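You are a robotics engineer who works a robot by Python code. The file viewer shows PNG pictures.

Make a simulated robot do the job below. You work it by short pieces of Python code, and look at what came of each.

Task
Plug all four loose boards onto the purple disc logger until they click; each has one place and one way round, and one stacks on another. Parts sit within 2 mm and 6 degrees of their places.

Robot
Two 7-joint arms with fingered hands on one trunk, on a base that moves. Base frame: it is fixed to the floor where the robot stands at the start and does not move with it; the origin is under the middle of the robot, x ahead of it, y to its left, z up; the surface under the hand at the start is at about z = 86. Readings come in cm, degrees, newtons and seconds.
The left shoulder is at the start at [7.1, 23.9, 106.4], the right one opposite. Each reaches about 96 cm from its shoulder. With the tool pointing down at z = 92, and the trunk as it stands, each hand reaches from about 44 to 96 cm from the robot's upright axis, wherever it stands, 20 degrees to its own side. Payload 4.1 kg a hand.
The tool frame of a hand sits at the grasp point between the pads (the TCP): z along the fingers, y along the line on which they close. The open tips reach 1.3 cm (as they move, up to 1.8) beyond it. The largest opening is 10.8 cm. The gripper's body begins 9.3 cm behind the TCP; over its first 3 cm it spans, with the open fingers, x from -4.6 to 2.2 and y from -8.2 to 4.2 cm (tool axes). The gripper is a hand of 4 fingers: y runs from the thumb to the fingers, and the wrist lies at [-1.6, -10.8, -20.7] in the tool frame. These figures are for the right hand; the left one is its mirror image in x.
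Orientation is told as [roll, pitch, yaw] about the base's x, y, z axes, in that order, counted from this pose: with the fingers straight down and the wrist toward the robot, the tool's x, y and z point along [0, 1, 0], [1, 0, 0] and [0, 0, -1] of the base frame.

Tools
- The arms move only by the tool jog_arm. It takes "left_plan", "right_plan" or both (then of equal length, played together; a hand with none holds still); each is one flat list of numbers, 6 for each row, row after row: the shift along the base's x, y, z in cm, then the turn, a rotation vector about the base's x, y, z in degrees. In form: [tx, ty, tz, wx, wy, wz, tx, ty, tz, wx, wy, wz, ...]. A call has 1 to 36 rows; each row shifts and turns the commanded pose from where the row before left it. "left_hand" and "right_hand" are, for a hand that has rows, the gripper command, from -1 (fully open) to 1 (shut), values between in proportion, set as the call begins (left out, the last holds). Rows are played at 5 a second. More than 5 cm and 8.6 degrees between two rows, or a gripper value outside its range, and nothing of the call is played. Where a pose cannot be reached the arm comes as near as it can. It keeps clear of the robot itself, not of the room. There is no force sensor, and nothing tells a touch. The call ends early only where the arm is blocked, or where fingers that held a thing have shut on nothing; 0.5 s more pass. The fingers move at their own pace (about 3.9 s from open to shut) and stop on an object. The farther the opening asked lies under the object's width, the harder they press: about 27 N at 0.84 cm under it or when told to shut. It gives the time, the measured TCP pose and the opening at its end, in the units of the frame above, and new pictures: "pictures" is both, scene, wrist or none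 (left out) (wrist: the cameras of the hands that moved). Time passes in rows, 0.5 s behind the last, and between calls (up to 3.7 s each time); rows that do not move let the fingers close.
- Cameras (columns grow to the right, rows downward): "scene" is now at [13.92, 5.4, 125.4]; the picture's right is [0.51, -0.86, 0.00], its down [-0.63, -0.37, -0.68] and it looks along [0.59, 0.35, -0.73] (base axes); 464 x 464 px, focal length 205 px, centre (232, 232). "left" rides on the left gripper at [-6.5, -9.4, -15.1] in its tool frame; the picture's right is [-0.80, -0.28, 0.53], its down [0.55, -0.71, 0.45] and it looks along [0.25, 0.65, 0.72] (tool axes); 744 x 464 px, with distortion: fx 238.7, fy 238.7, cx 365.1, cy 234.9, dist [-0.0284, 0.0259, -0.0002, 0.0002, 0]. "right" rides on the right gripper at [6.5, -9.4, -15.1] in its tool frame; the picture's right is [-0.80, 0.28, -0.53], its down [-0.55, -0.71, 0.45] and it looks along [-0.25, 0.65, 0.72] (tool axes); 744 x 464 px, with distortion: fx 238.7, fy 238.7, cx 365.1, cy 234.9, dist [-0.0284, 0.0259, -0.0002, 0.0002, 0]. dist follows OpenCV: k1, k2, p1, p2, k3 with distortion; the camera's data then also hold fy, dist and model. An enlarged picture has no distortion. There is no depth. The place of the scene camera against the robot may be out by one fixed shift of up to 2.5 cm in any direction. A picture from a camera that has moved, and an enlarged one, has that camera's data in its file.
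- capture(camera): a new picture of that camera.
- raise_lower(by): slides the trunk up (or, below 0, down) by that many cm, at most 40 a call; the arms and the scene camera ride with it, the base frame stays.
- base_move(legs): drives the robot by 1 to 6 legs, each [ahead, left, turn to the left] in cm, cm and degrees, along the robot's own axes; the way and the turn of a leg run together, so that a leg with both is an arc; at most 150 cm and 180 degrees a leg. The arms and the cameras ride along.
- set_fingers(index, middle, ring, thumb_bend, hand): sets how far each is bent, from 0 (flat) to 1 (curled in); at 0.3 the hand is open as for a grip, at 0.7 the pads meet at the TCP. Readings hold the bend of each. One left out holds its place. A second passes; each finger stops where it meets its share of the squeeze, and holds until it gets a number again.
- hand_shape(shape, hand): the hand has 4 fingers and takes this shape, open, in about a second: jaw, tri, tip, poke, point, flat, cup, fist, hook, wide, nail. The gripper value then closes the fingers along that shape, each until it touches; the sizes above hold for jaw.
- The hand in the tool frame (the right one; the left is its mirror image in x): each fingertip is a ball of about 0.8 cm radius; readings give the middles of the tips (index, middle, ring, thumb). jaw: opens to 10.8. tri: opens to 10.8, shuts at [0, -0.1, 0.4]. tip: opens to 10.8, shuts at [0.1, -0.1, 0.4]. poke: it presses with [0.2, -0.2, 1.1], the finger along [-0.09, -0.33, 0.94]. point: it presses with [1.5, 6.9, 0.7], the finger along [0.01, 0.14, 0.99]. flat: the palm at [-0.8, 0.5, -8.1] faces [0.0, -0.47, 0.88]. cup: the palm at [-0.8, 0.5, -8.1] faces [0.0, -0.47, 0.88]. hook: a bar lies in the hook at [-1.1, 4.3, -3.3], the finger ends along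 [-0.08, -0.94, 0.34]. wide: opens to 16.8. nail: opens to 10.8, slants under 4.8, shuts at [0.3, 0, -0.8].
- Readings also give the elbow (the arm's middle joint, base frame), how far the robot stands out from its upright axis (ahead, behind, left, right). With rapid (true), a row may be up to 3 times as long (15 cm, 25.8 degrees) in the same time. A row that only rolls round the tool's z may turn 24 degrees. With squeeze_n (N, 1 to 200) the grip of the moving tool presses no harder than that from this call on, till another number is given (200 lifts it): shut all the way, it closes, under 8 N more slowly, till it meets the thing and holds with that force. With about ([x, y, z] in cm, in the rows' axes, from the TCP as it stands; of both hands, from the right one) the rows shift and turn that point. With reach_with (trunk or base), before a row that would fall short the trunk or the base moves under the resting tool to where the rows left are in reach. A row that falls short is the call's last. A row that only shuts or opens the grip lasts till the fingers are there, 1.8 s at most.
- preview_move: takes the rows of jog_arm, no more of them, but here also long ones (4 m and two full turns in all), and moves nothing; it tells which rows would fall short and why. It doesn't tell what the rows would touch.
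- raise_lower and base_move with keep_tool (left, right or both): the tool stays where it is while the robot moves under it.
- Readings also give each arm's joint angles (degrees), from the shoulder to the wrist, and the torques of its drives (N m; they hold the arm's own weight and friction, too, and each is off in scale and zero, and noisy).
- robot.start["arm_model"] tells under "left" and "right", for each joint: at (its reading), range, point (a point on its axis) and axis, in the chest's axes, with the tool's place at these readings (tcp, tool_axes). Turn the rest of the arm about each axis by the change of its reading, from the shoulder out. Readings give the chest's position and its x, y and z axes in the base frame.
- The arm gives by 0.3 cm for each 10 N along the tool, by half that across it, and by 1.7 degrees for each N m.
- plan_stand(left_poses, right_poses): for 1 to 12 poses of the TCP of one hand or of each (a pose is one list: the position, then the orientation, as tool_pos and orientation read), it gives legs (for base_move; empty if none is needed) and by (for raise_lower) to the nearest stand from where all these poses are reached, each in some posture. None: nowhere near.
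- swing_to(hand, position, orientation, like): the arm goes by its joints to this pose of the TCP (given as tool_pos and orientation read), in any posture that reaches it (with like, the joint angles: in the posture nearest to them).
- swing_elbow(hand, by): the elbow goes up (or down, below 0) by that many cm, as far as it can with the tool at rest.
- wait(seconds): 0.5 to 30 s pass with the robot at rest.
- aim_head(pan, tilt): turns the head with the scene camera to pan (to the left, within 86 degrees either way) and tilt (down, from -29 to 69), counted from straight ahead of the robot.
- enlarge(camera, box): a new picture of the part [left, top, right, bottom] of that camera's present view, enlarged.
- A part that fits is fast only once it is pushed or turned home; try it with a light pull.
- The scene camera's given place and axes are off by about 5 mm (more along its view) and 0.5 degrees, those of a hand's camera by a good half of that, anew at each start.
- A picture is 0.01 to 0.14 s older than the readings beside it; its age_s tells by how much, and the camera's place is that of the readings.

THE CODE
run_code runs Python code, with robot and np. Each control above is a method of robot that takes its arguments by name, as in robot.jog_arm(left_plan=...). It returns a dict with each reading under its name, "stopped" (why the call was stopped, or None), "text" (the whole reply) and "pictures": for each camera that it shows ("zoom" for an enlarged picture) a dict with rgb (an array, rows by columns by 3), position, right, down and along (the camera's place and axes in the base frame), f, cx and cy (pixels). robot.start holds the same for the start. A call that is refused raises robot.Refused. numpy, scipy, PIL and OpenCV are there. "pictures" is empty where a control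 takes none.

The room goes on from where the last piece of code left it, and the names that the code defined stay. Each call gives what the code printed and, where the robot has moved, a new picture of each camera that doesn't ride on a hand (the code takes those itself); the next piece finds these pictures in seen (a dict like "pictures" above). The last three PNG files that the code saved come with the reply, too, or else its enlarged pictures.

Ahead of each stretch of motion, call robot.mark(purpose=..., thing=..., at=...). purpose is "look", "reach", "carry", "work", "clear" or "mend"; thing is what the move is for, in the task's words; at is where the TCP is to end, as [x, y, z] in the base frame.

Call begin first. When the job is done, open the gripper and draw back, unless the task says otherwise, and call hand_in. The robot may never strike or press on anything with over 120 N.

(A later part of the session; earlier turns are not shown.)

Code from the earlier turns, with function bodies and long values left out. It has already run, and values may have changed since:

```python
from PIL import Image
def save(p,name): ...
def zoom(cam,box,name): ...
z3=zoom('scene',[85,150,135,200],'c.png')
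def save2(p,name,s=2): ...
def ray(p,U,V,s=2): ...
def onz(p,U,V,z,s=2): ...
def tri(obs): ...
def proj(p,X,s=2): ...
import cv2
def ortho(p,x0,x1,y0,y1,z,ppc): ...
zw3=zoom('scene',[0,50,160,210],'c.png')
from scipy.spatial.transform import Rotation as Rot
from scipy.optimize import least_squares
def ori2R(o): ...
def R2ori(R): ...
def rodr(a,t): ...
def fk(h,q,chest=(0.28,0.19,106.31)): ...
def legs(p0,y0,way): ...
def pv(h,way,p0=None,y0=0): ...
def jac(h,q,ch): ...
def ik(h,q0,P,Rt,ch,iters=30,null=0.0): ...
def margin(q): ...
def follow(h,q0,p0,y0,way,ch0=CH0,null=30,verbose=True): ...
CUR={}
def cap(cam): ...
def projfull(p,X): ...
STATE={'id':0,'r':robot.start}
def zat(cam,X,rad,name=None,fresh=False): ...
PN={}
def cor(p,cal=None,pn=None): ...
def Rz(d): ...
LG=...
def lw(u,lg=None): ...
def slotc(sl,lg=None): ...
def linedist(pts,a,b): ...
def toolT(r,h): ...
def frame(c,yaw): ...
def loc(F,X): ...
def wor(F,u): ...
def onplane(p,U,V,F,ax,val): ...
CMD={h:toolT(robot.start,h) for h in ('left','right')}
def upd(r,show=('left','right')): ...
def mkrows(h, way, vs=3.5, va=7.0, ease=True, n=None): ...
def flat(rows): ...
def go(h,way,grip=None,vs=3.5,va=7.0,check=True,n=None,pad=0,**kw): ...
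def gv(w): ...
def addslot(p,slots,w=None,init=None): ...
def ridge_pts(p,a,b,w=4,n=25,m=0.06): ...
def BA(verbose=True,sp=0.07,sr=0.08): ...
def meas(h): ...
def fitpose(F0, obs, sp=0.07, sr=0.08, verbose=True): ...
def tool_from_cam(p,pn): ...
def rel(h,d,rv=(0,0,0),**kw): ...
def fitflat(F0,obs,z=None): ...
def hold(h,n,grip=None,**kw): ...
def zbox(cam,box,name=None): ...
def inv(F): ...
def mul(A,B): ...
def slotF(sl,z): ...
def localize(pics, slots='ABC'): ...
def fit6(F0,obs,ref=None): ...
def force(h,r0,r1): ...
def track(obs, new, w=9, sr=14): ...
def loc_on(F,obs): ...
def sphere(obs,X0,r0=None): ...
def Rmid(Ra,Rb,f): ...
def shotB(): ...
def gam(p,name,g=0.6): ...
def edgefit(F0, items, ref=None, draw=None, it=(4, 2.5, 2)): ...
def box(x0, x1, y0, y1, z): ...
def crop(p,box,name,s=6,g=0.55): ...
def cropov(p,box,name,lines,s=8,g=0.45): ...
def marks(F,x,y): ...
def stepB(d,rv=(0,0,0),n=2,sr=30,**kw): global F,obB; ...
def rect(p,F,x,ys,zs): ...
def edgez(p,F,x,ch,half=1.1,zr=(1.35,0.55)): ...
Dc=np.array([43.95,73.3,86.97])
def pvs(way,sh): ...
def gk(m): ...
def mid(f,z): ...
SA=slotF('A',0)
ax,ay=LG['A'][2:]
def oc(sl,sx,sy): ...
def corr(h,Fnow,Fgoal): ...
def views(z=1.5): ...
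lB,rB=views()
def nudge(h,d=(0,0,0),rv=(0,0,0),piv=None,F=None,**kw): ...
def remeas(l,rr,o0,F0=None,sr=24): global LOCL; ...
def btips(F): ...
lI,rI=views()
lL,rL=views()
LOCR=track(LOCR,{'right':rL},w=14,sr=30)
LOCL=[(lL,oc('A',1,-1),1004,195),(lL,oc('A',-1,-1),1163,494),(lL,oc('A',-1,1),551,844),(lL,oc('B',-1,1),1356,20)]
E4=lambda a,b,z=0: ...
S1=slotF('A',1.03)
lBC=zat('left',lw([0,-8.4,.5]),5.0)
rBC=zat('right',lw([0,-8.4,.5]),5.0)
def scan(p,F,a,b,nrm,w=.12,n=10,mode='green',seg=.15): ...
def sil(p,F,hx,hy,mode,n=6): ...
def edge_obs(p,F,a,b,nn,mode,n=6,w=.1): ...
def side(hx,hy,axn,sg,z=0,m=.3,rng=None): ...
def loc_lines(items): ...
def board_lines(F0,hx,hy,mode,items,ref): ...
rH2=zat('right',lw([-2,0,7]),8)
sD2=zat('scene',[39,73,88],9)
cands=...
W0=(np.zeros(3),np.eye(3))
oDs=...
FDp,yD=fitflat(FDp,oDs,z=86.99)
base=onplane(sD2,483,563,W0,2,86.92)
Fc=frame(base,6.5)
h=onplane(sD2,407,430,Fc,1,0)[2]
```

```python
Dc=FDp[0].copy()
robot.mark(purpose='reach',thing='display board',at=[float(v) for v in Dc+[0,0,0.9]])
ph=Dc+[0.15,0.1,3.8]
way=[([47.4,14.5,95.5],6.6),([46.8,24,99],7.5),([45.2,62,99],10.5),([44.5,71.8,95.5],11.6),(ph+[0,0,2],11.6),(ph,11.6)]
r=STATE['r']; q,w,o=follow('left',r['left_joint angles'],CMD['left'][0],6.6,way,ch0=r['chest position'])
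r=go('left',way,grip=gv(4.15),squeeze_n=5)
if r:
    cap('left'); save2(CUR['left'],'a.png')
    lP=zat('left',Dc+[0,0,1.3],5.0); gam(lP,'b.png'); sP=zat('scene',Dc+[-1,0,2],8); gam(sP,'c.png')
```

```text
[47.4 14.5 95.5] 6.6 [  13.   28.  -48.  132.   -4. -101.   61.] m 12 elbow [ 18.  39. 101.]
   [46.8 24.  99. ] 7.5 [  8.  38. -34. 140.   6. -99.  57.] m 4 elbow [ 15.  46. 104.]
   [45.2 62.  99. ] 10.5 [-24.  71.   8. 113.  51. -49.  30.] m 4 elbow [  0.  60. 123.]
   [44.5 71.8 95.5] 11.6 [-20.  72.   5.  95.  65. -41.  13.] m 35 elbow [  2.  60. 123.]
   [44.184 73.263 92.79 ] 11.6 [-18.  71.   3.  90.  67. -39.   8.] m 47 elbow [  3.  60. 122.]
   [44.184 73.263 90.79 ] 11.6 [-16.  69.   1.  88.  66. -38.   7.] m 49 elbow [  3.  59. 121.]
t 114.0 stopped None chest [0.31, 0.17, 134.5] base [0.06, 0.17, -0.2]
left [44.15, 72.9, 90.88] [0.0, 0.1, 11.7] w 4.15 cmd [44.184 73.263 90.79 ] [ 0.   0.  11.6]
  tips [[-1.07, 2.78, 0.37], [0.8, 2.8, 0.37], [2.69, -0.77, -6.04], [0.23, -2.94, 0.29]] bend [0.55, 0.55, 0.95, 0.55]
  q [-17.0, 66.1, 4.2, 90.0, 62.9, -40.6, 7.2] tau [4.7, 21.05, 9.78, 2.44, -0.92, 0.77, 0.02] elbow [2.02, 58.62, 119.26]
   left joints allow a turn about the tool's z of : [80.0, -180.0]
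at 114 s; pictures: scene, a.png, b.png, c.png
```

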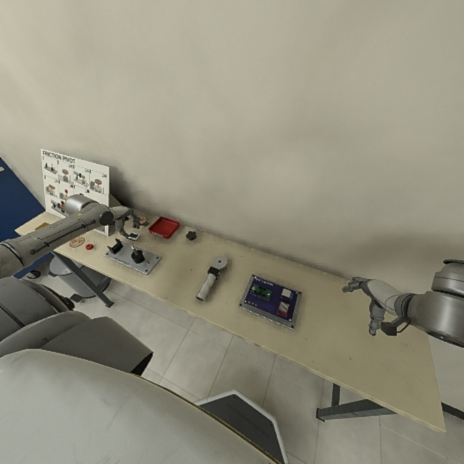

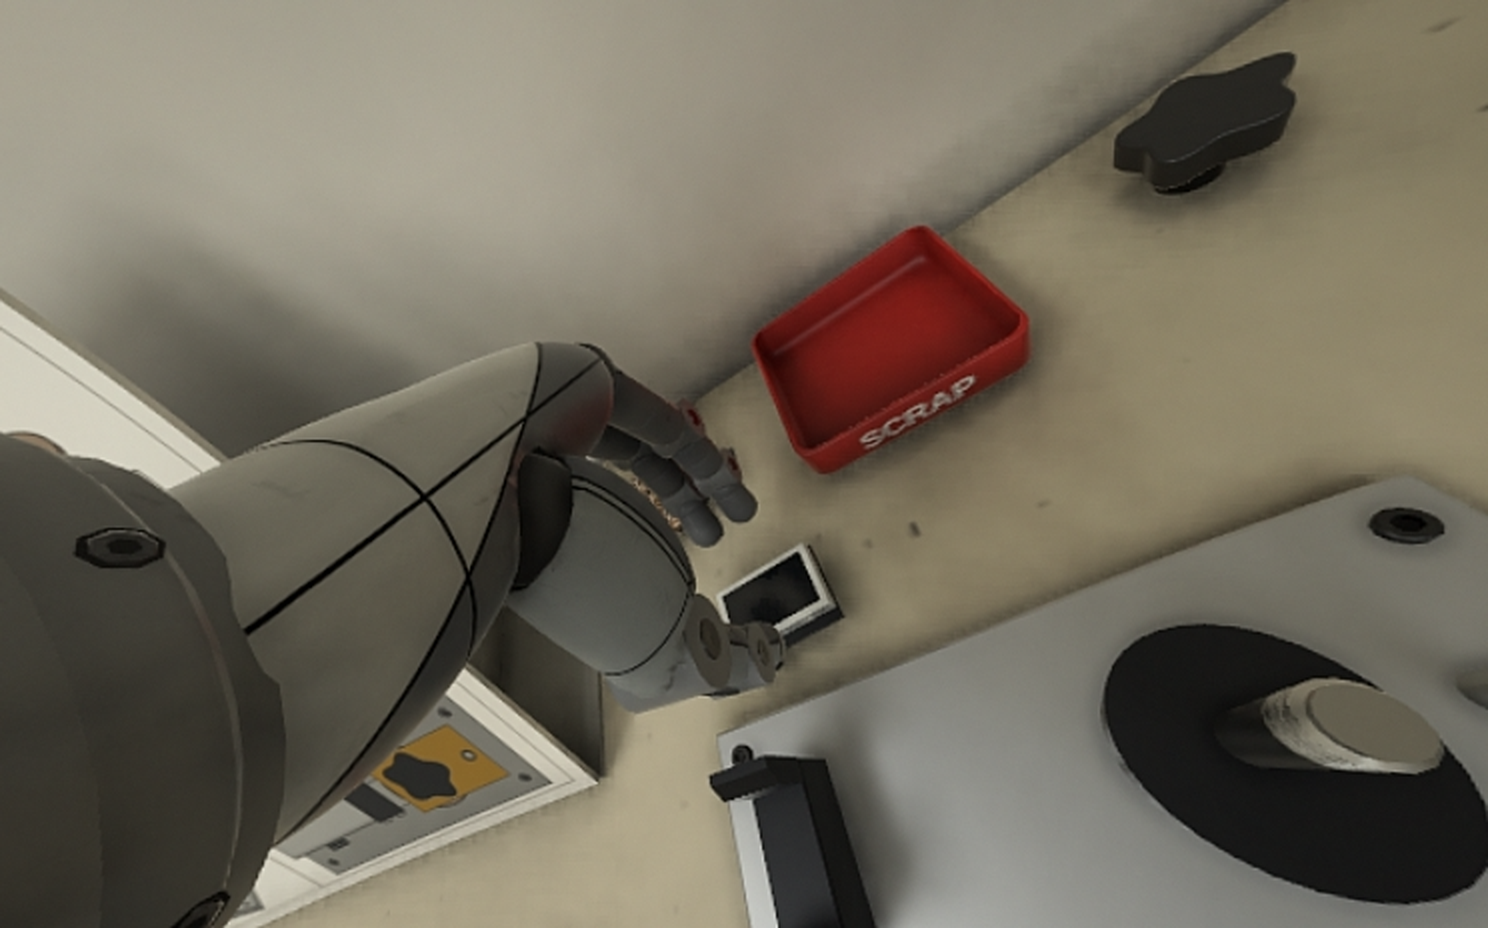

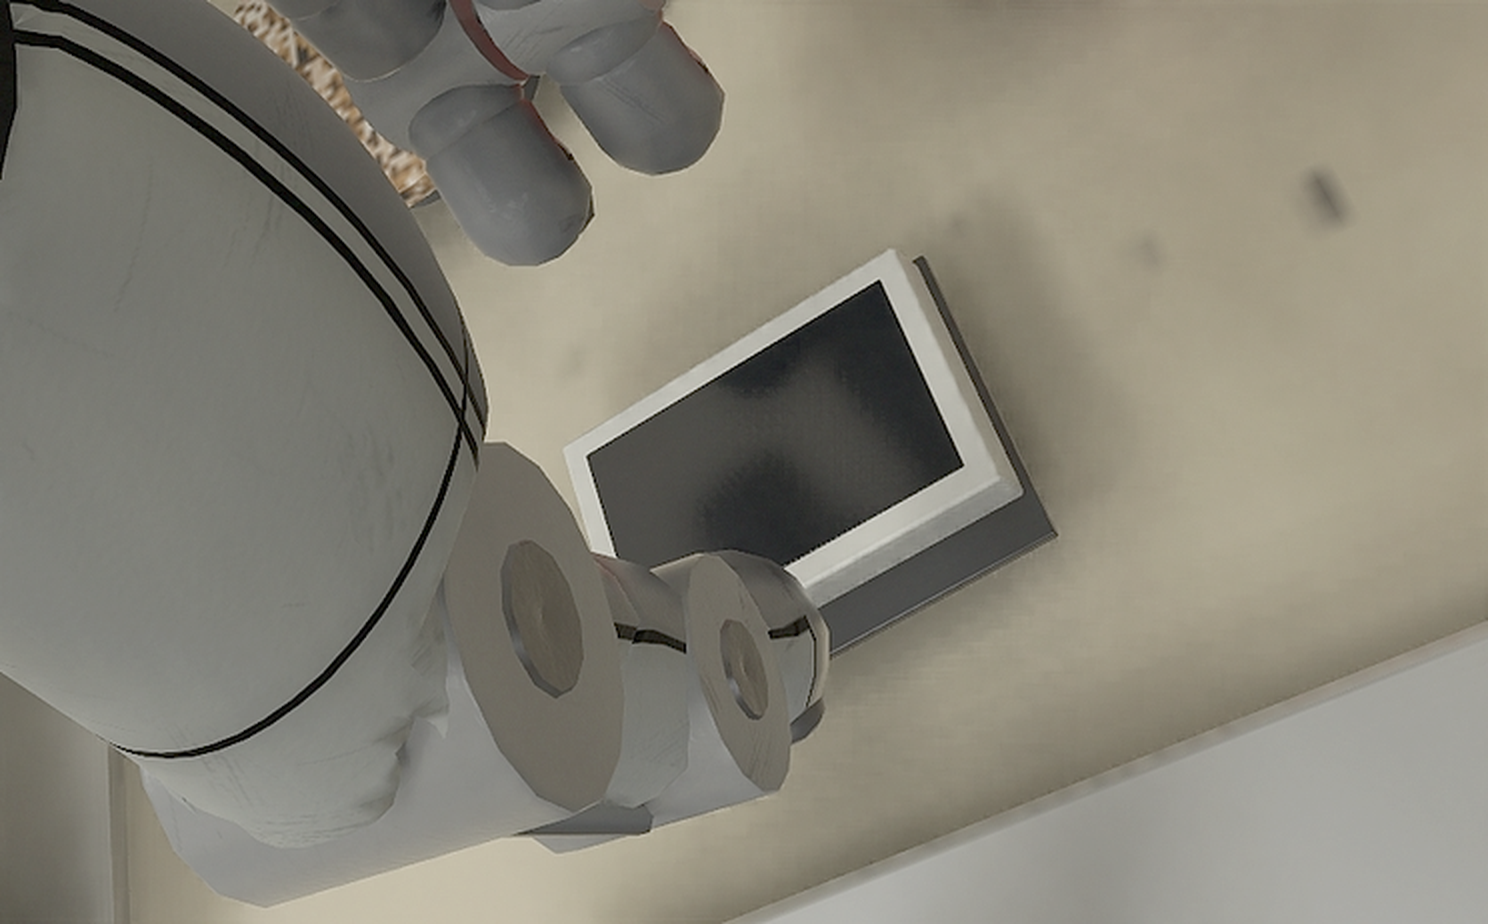

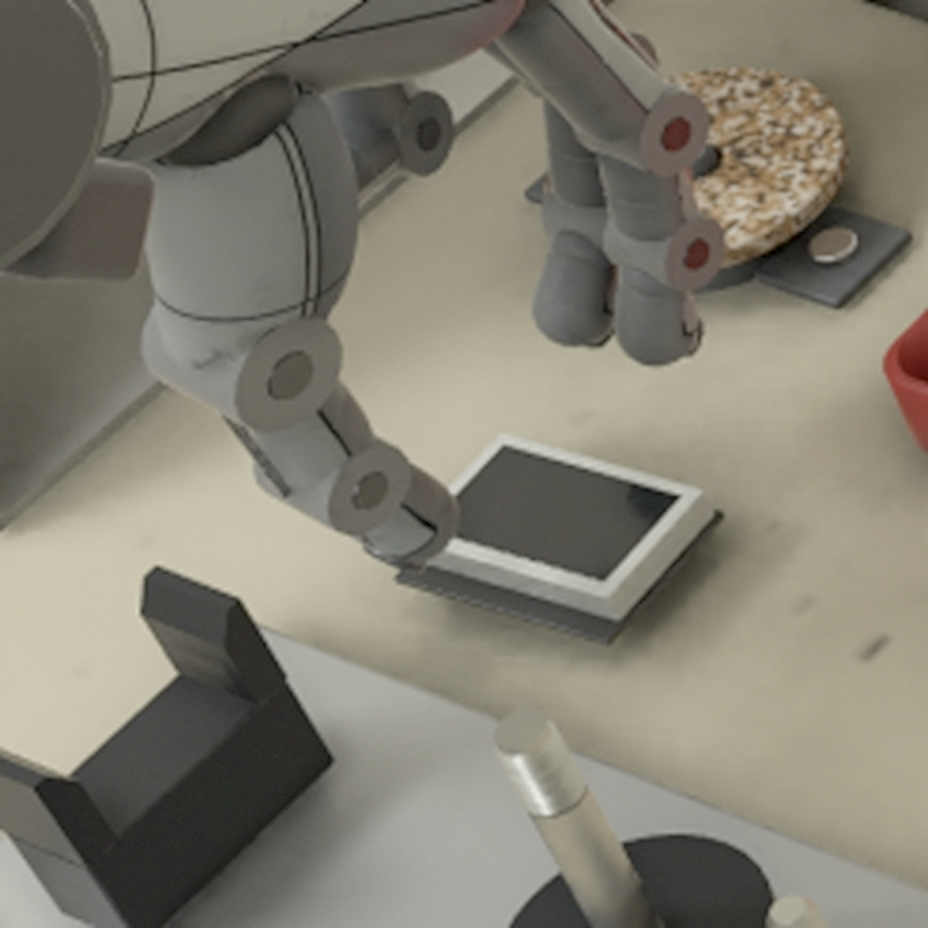

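```python
pr={'scr_fr':((880,279),(683,495)),'scr_nr':((964,465),(605,581)),'scr_fl':((586,458),(503,444)),'fr_fr':((894,250),(704,490)),'fr_nr':((1001,476),(610,598)),'fr_fl':((563,449),(499,434)),'pcb_fr':((924,255),(723,514)),'pcb_nr':((1057,532),(611,636)),'spot':((1325,197),(875,648))}
for k,(a,b) in pr.items():
    X,e=tri([(cor(lP),*a),(cor(sP),*b)]); print(k,loc(FDp,X),e)
rM=zat('right',lw([0,0,1]),4.5); gam(rM,'a.png'); rBC=zat('right',lw([0,-8.4,.5]),5.0); sM=zat('scene',lw([0,0,1]),5); gam(sM,'b.png')
lP2=zat('left',Dc+[-.5,-1,0],2.6); gam(lP2,'c.png',.45)
LOCR=track(LOCR,{'right':rM},w=14,sr=60); loc_on(SA,LOCR)
print(' R outline',scan(rM,SA,[-ax,-2.9,0],[-ax,2.9,0],[1,0,0],mode='ridge'))
print(' R pcb bot',scan(rM,S1,[-1.6,-2.9,-.16],[-1.6,2.9,-.16],[1,0,0]))
print(' R end out',scan(rM,SA,[-1.3,-ay,0],[1.3,-ay,0],[0,1,0],mode='ridge',n=6))
print(' R end bot',scan(rM,S1,[-1.3,-3.2,-.16],[1.3,-3.2,-.16],[0,1,0],n=6))
```

```text
scr_fr [ 1.257 -2.101  0.802] [0.049039887268276884, 0.0490398872682427]
scr_nr [-1.121 -2.059  0.773] [0.03686134554993084, 0.036861345549931646]
scr_fl [1.323 2.18  0.729] [0.042322973217623294, 0.04232297321761974]
fr_fr [ 1.502 -2.393  0.785] [0.03967833809890104, 0.039678338098890834]
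fr_nr [-1.394 -2.347  0.685] [0.04351098705318096, 0.0435109870531817]
fr_fl [1.562 2.441 0.726] [0.07104936245586017, 0.07104936245586764]
pcb_fr [ 1.59  -2.526  0.096] [0.07693218950683053, 0.0769321895068237]
pcb_nr [-1.943 -2.521  0.175] [0.01394875570477866, 0.013948755704800472]
spot [ 0.152 -6.677 -0.842] [0.05788015354038417, 0.057880153540377934]
('right', 62) [-0.007 -0.012 -0.104  0.003 -0.057  0.046] [-0.1 -0.2  0.2  0.9 -0.2  0.3  0.1 -0.9]
 R outline [ 0.012  0.01   0.01   0.008  0.006  0.004  0.002  0.002  0.    -0.002]
 R pcb bot [0.012 0.012 0.014 0.016 0.018 0.028 0.026 0.032 0.034 0.044]
 R end out [0.002 0.006 0.008 0.006 0.008 0.012]
 R end bot [0.016 0.012 0.008 0.014 0.004 0.018]
at 114 s; pictures: a.png, b.png, c.png
```

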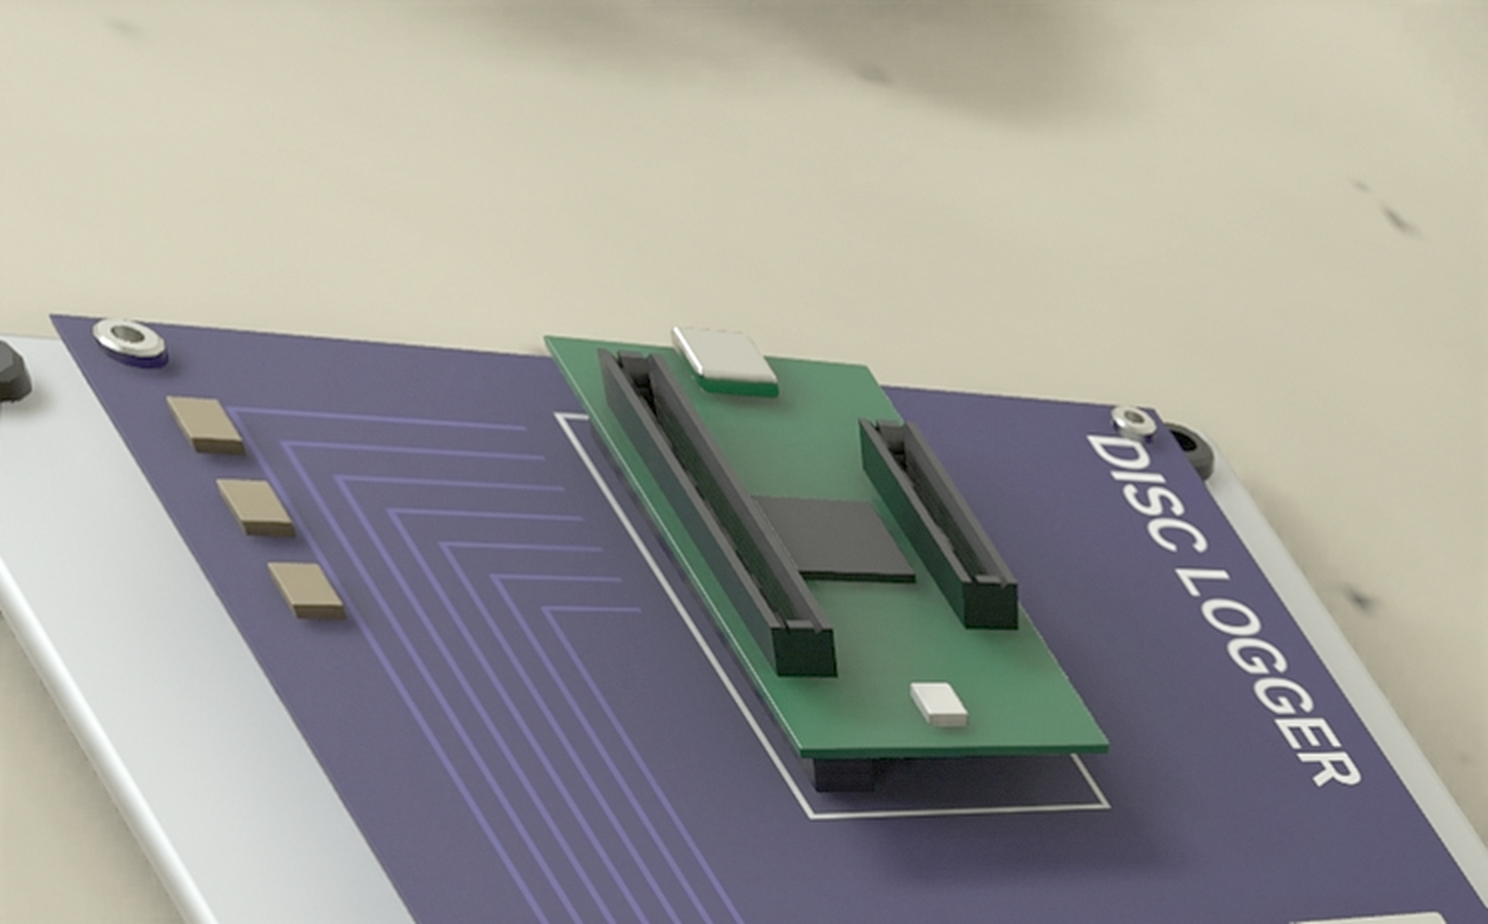

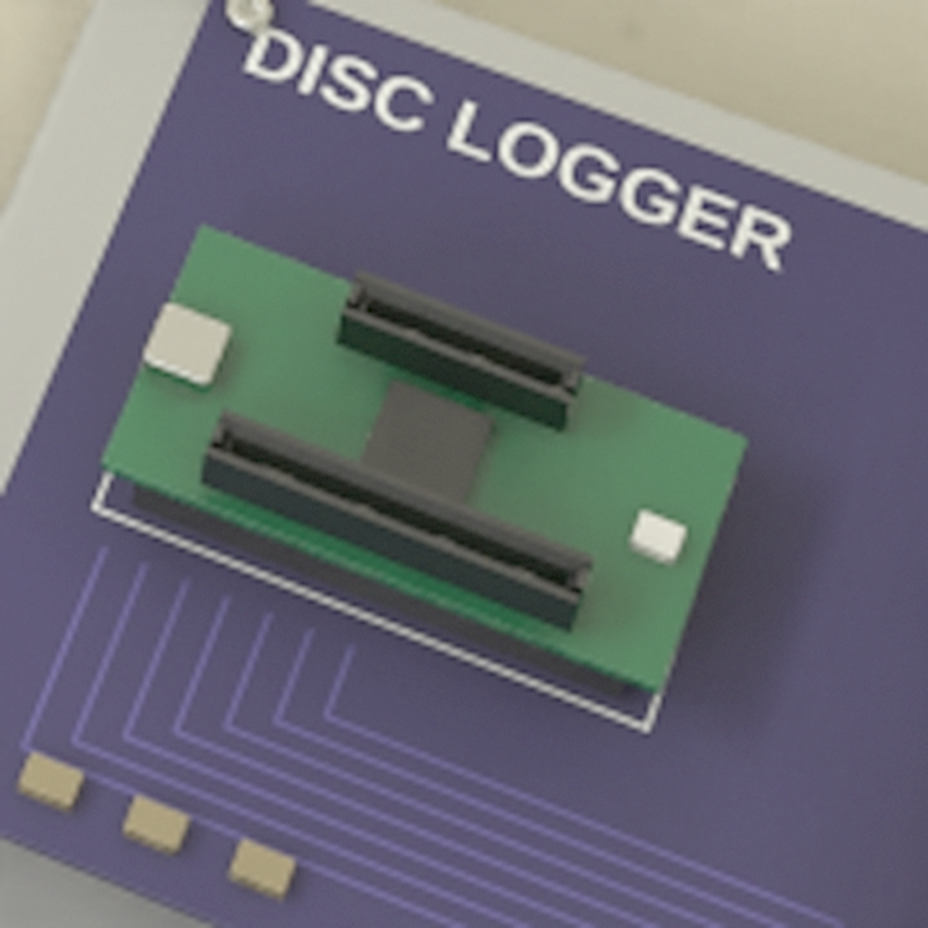

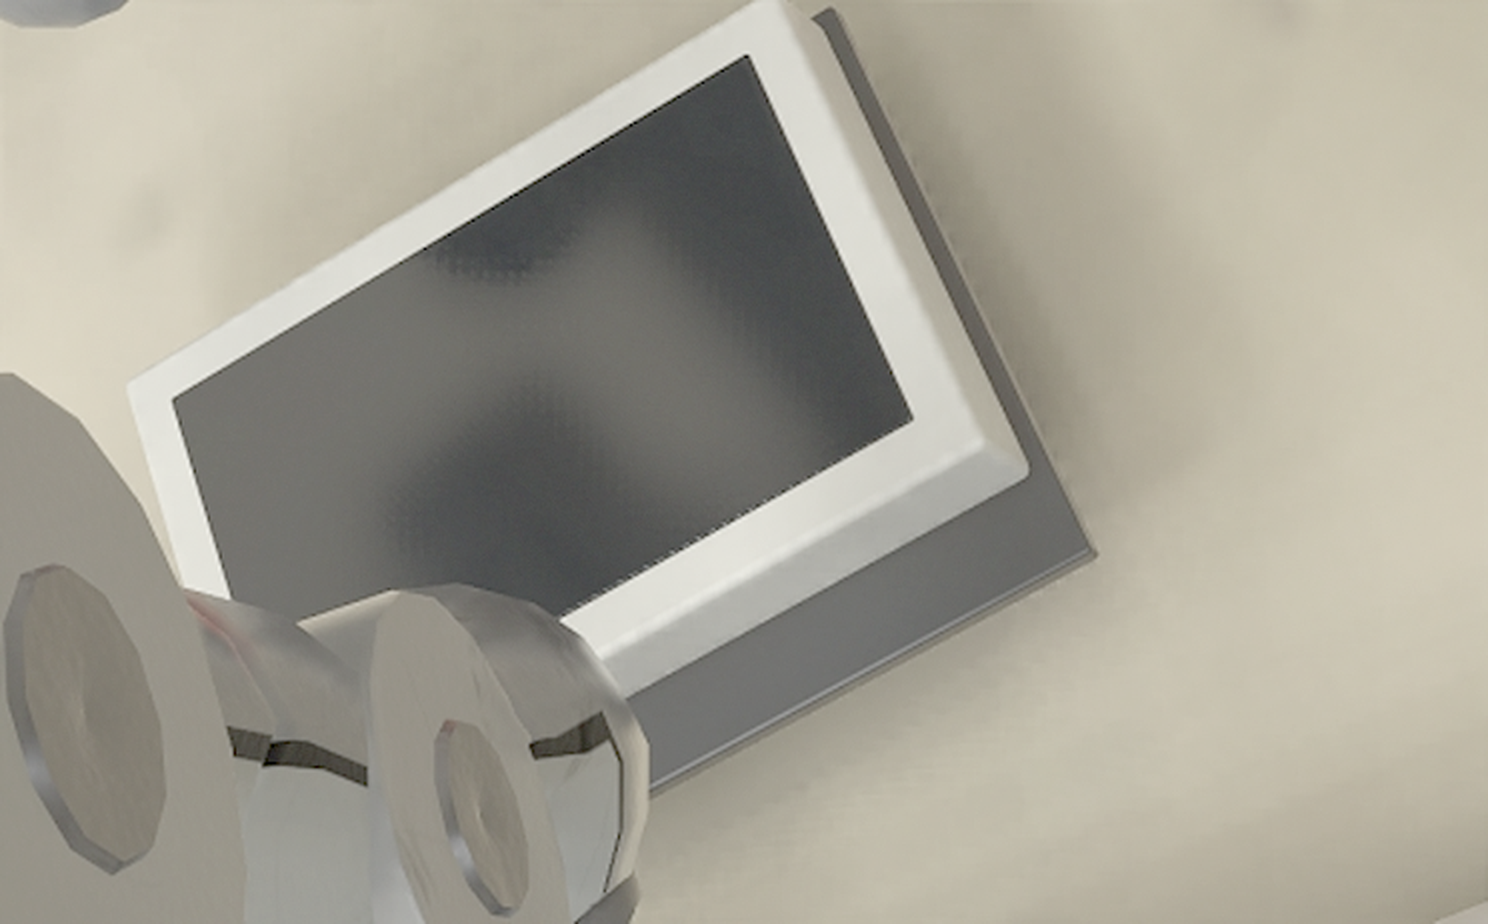

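```python
keyL=('left',STATE['id']); keyS=('scene',STATE['id'])
def dmodel(d):
    px,py,ox,fx,fy,h,sx,sy=d
    return {'scr_fr':[ox+sx,-sy,h+.01],'scr_nr':[ox-sx,-sy,h+.01],'scr_fl':[ox+sx,sy,h+.01],'scr_nl':[ox-sx,sy,h+.01],'fr_fr':[ox+fx,-fy,h],'fr_nr':[ox-fx,-fy,h],'fr_fl':[ox+fx,fy,h],'fr_nl':[ox-fx,fy,h],'fb_nr':[ox-fx,-fy,0],'pcb_fr':[px,-py,0],'pcb_nr':[-px,-py,0],'pcb_nl':[-px,py,0],'pcb_fl':[px,py,0]}
obsD=[(lP,k,*a) for k,(a,b) in pr.items() if k!='spot']+[(sP,k,*b) for k,(a,b) in pr.items() if k!='spot']+[(lP,'fb_nr',1026,495),(sP,'pcb_nl',394,575),(sP,'fb_nr',619,621)]
def res(x):
    F=frame(x[:3],x[3]); M=dmodel(x[4:12]); pn={keyL:x[12:18],keyS:np.zeros(6)}
    return np.concatenate([(proj(cor(p,None,pn),wor(F,M[k]))-[U,V])/(1 if p is lP else 1.5) for p,k,U,V in obsD]+[x[12:]/([.12]*3+[.1]*3),[(x[2]-87.02)/.1]])
s=least_squares(res,np.r_[Dc,11,1.8,2.5,.2,1.5,2.4,.6,1.2,2.1,np.zeros(6)]); print(s.x,s.fun.round(1))
PN[keyL]=s.x[12:]; FDp=frame(s.x[:3],s.x[3]); yD=s.x[3]; DM=dmodel(s.x[4:12])
Tc=tool_from_cam(lP,PN); tips=np.array(STATE['r']['left_fingertips']); print(loc(FDp,Tc[0]),R2ori(Tc[1]),loc(FDp,CMD['left'][0])); print(loc(FDp,wor(Tc,tips)))
s0=sphere([(lP,[(597,143),(622,167),(655,176),(688,168),(712,146)]),(sP,[(614,325),(622,348),(640,362),(660,365),(680,358)])],wor(Tc,tips[0]))
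s1=sphere([(lP,[(462,232),(483,255),(510,266),(540,266),(566,254)]),(sP,[(532,305),(540,330),(556,343),(575,347)])],wor(Tc,tips[1]))
s3=sphere([(lP,[(720,549),(760,557),(792,578),(818,612)]),(sP,[(452,492),(460,515),(455,540),(440,556)])],wor(Tc,tips[3]))
for s_ in (s0,s1,s3): print(loc(FDp,s_[0][:3]),loc(Tc,s_[0][:3]),s_[0][3],s_[1])
lC2=zat('left',wor(FDp,[-5,1,4]),4); gam(lC2,'a.png')
gam(zw3,'b.png',.5); print(zw3['f'])
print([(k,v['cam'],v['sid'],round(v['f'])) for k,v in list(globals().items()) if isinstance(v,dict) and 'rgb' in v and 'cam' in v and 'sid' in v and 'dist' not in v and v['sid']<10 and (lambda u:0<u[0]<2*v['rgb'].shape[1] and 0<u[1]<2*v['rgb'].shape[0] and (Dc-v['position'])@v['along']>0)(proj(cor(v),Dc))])
```

```text
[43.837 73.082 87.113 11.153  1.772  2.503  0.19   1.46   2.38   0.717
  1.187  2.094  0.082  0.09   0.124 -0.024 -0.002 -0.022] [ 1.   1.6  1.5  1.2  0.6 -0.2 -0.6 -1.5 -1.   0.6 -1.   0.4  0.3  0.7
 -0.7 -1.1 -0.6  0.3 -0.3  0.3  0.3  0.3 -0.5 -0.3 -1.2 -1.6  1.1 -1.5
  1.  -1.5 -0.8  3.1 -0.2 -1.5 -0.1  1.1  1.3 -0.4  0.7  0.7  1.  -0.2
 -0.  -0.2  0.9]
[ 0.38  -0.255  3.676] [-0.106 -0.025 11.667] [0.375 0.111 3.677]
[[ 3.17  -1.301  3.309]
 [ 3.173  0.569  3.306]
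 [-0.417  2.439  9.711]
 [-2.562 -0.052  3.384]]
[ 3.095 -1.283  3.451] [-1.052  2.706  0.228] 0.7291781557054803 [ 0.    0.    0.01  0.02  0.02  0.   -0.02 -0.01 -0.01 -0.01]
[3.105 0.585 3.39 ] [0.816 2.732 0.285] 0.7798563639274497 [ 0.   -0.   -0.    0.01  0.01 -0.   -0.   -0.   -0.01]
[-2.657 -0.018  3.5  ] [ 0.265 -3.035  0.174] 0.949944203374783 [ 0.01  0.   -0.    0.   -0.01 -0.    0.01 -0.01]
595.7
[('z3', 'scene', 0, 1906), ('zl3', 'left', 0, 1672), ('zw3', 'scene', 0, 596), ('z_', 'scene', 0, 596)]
at 114 s; pictures: a.png, b.png
```

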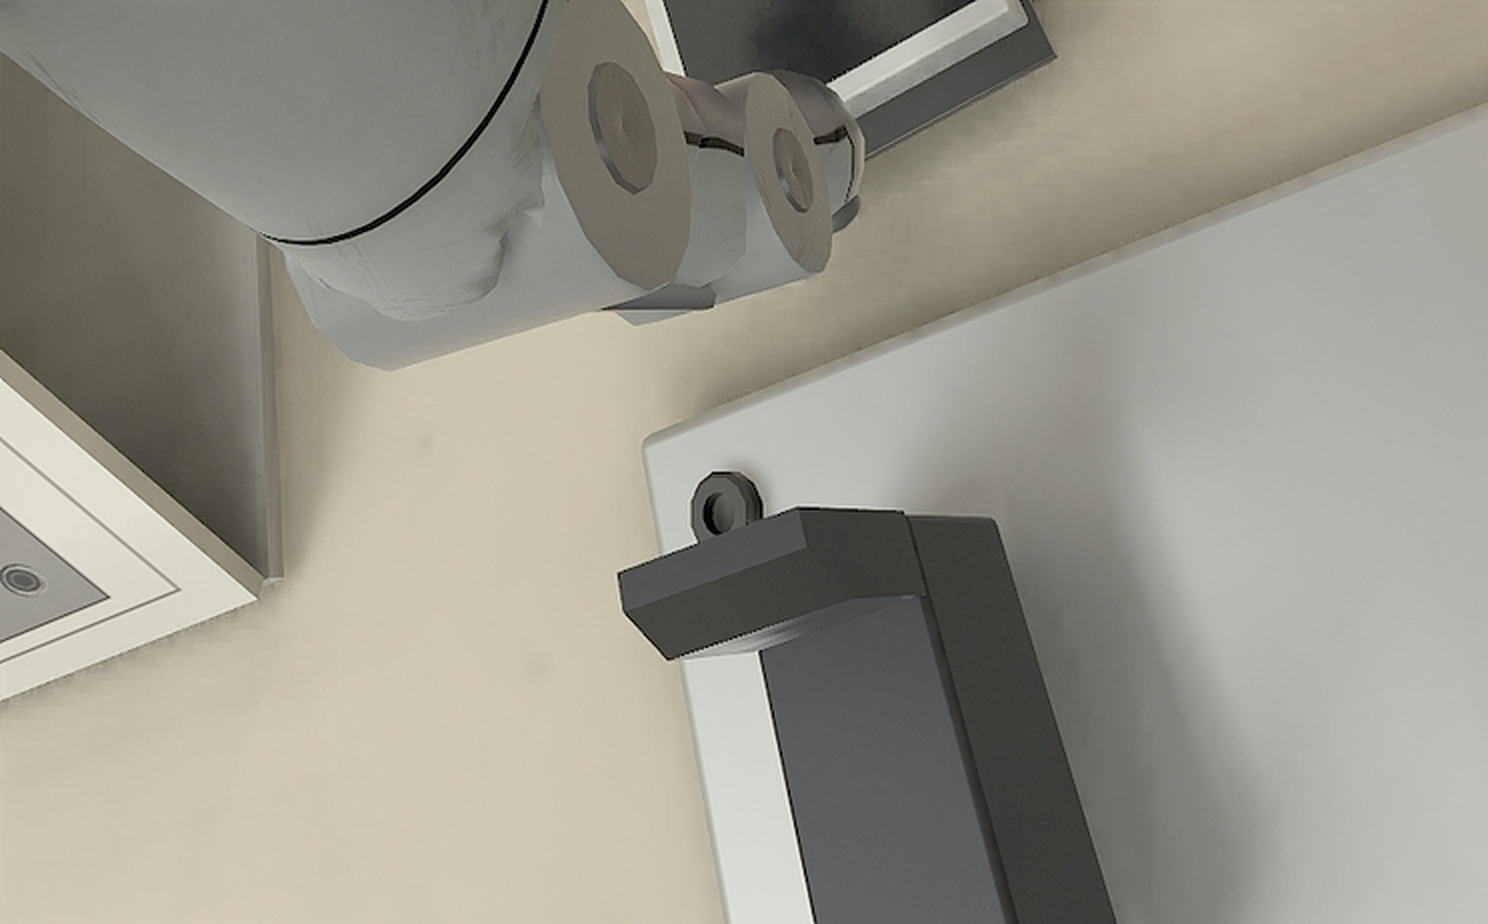

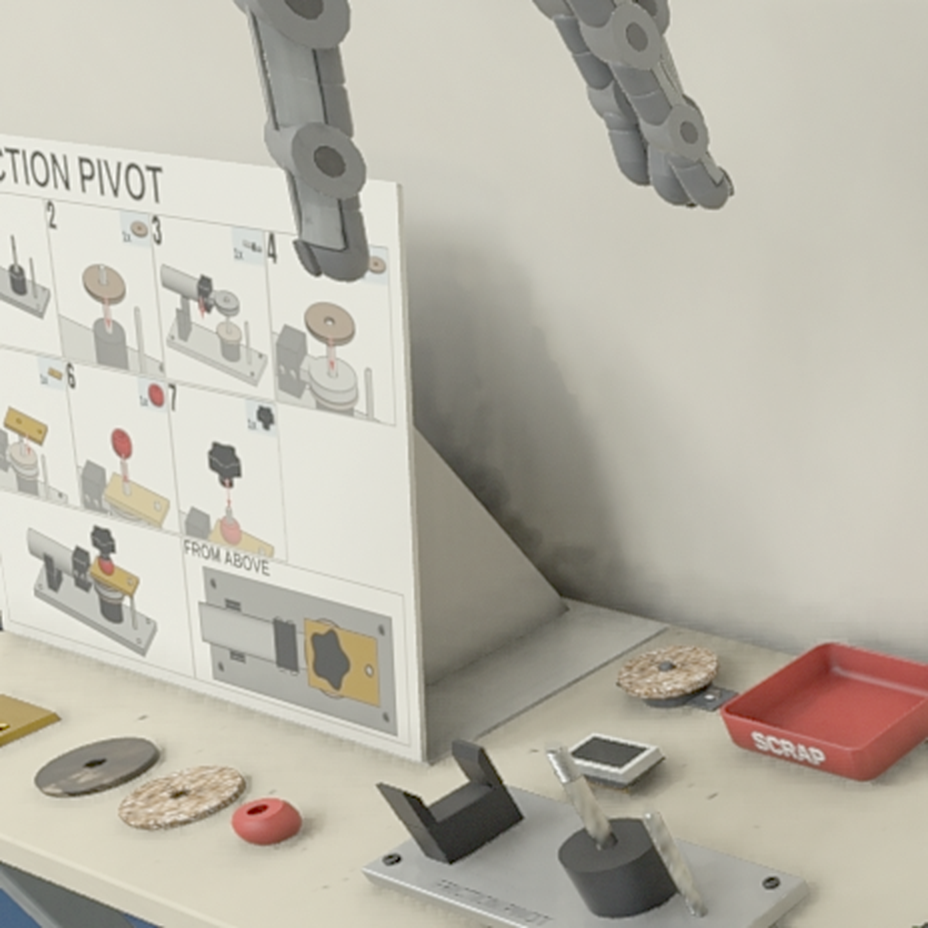

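```python
print([ (loc(FDp,tri([(cor(lC2),*a),(cor(sP),*b)])[0])) for a,b in [((800,507),(238,597)),((618,574),(158,566))]])
q=cor(z3); im=cv2.resize(z3['rgb'],None,fx=2,fy=2,interpolation=cv2.INTER_CUBIC); im=(np.clip((im/255.)**.5,0,1)*255).astype(np.uint8).copy()
c=proj(q,FDp[0]); x0,y0=int(c[0])-200,int(c[1])-150
big=cv2.resize(im[y0:y0+300,x0:x0+400],None,fx=3.5,fy=3.5,interpolation=cv2.INTER_CUBIC).copy()
for m,col in [(DM[k],(0,255,0)) for k in ('pcb_nr','pcb_nl','pcb_fr','scr_nr')]+[([-1.1,y,-.9],(255,0,0)) for y in (-1.93,1.93)]+[([-1.1,y,-.9],(0,0,255)) for y in (-1.13,1.13)]:
    u=(proj(q,wor(FDp,m))-[x0,y0])*3.5; cv2.circle(big,(int(u[0]),int(u[1])),4,col,1)
Image.fromarray(big).save('a.png')
```

```text
[array([-5.973,  0.301,  4.714]), array([-5.761,  2.378,  4.551])]
at 114 s; pictures: a.png
```

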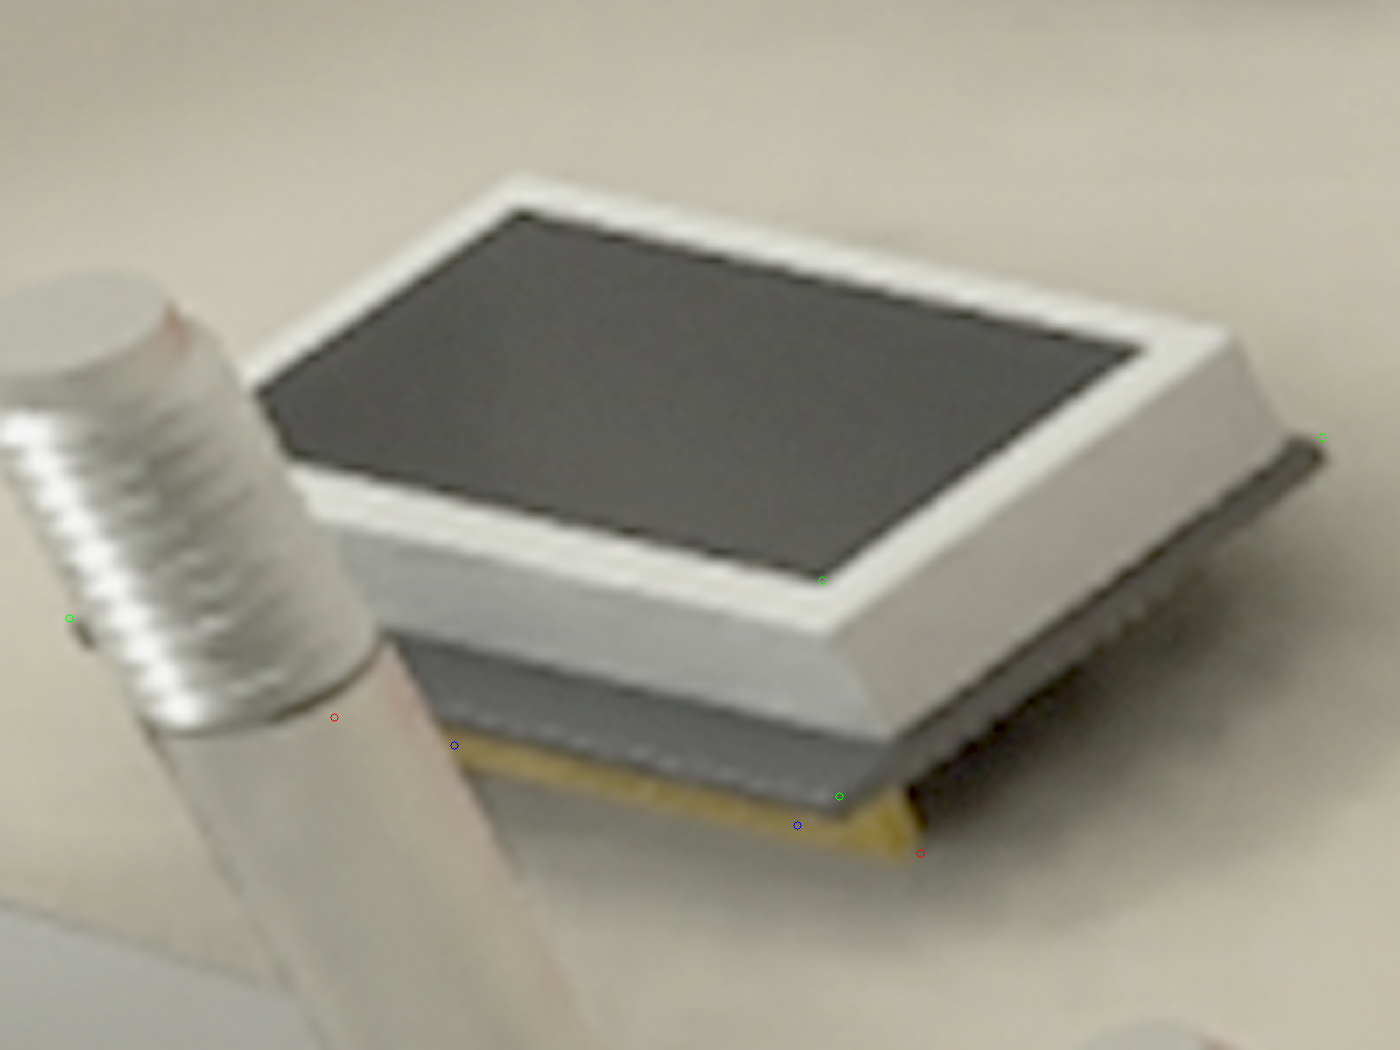

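```python
r=nudge('left',[-0.09,0.15,-2.8],[0,1.8,-0.4],piv=CMD['left'][0]-[0,0,.35],F=FDp,n=5)
lQ=zbox('left',[330,245,440,340]); gam(lQ,'a.png'); sQ=zat('scene',Dc+[-.5,0,1],5.5); gam(sQ,'b.png')
```

```text
t 115.3 stopped None chest [0.31, 0.17, 134.5] base [0.06, 0.17, -0.2]
left [43.9, 73.17, 87.96] [-0.2, 2.2, 11.1] w 4.15 cmd [44.077 73.395 87.99 ] [ 0.008  1.8   11.2  ]
  tips [[-1.07, 2.78, 0.37], [0.8, 2.8, 0.37], [2.69, -0.77, -6.04], [0.23, -2.94, 0.29]] bend [0.55, 0.55, 0.95, 0.55]
  q [-13.7, 65.1, 0.7, 85.4, 64.6, -40.7, 3.6] tau [5.64, 22.37, 9.0, 2.2, -0.74, 0.61, -0.02] elbow [3.5, 58.63, 118.27]
   left joints allow a turn about the tool's z of : [70.0, -170.0]
at 115 s; pictures: scene, a.png, b.png
```

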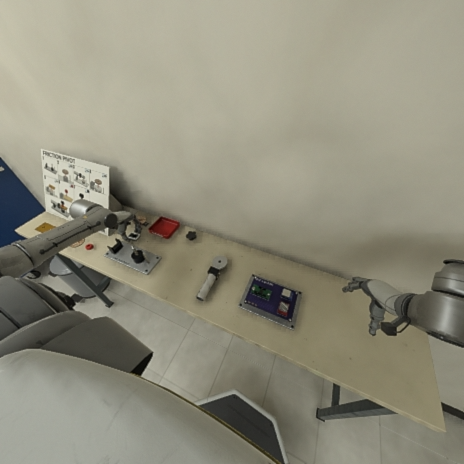

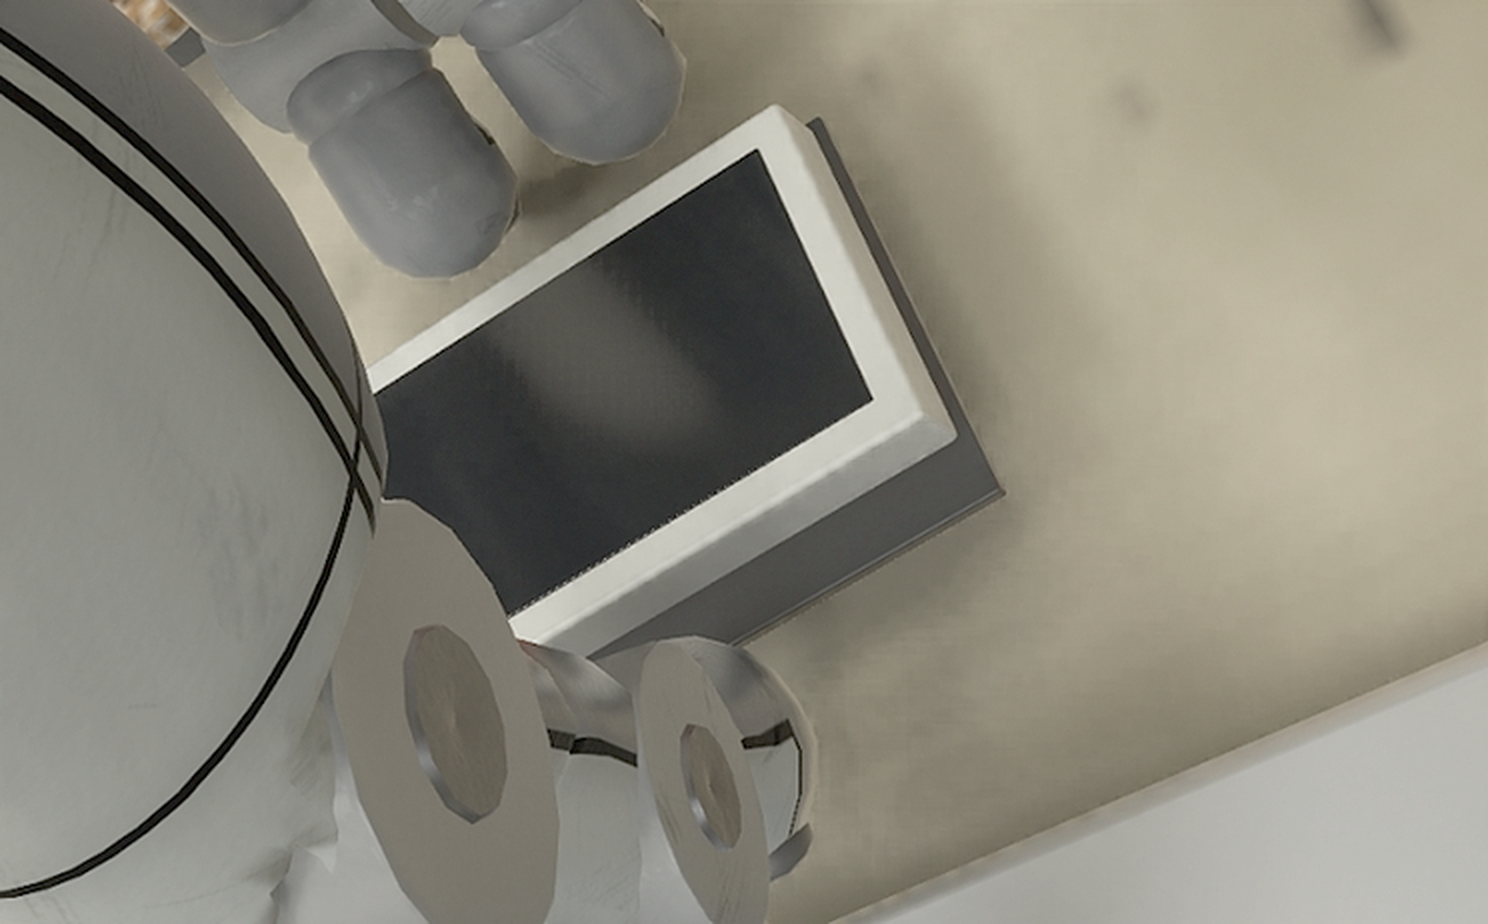

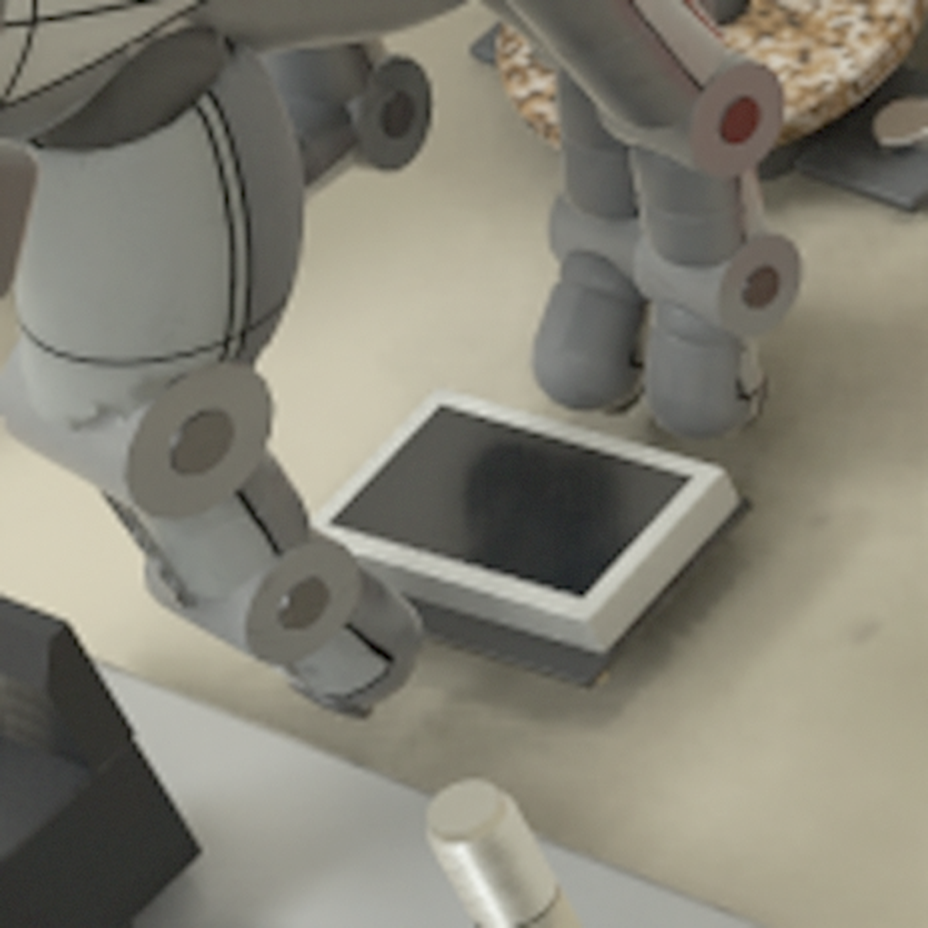

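```python
oQ=[(lQ,DM['scr_fr'],757,149),(lQ,DM['scr_nr'],874,399),(lQ,DM['pcb_fr'],819,116),(lQ,DM['pcb_nr'],1002,486),(lQ,DM['fb_nr'],958,436),(lQ,DM['fr_fr'],775,103)]
oQs=[(sQ,DM['scr_fr'],696,476),(sQ,DM['scr_nr'],583,597),(sQ,DM['scr_fl'],444,404),(sQ,DM['scr_nl'],328,521)]
loc_on(FDp,oQ); loc_on(FDp,oQs)
Tc=tool_from_cam(lQ,PN); print(loc(FDp,Tc[0]),R2ori(Tc[1])); print(loc(FDp,wor(Tc,tips)))
s0=sphere([(lQ,[(531,132),(558,155),(597,164),(636,156),(665,133)]),(sQ,[(645,390),(654,418),(672,433),(697,439),(722,433)])],wor(Tc,tips[0]))
s1=sphere([(lQ,[(358,240),(382,265),(414,277),(450,277),(483,263)]),(sQ,[(532,360),(539,387),(558,405),(583,410),(608,405)])],wor(Tc,tips[1]))
s3=sphere([(lQ,[(700,636),(742,648),(780,677),(805,715)]),(sQ,[(414,603),(423,635),(417,668),(398,692)])],wor(Tc,tips[3]))
for s_ in (s0,s1,s3): print(loc(FDp,s_[0][:3]),loc(Tc,s_[0][:3]),s_[0][3],s_[1])
```

```text
('left', 63) [ 0.069  0.064  0.009 -0.014  0.027  0.006] [ 0.4 -0.5 -0.7 -0.2  0.6 -0.3 -0.7  0.1  1.1  0.1 -0.5  1. ]
('scene', 63) [ 0.004  0.004  0.011  0.019 -0.02  -0.047] [-1.5 -0.4  1.9  0.1 -1.8 -0.8  1.4  1.1]
[0.267 0.064 0.871] [-0.155  2.074 11.034]
[[ 3.03  -1.013  0.403]
 [ 3.053  0.857  0.397]
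 [-0.278  2.771  6.927]
 [-2.681  0.299  0.687]]
[ 2.865 -1.009  0.608] [-1.067  2.609  0.171] 0.6967932869969146 [ 0.01  0.   -0.01 -0.    0.01 -0.01  0.    0.01  0.   -0.01]
[2.829 0.837 0.616] [0.779 2.568 0.16 ] 0.7132065888263798 [ 0.02  0.   -0.02 -0.01  0.01 -0.02  0.01  0.03  0.   -0.01]
[-2.868  0.294  0.99 ] [ 0.224 -3.137 -0.006] 0.9997907646901498 [-0.    0.01  0.   -0.01 -0.   -0.01  0.01  0.  ]
at 115 s; pictures: none, as the robot has not moved
```

```python
r=nudge('left',[0.08,-0.12,-0.12],F=FDp,n=1,pad=6,grip=gv(2.25),squeeze_n=5)
lR=zbox('left',[330,245,440,340]); gam(lR,'a.png'); sR=zat('scene',Dc+[-.5,0,1],5.5); gam(sR,'b.png')
```

```text
t 117.2 stopped None chest [0.3, 0.16, 134.5] base [0.06, 0.17, -0.2]
left [44.05, 73.18, 87.92] [-0.1, 2.2, 11.1] w 2.78 cmd [44.179 73.293 87.87 ] [ 0.008  1.8   11.2  ]
  tips [[-1.0, 2.15, 0.32], [0.94, 2.06, 0.43], [2.71, -0.57, -6.77], [0.08, -2.17, 0.41]] bend [0.61, 0.61, 1.0, 0.6]
  q [-13.7, 65.0, 0.7, 85.6, 64.3, -40.7, 3.8] tau [5.63, 22.2, 9.08, 2.28, -0.77, 0.62, 0.0] elbow [3.5, 58.63, 118.27]
   left joints allow a turn about the tool's z of : [70.0, -170.0]
at 117 s; pictures: scene, a.png, b.png
```

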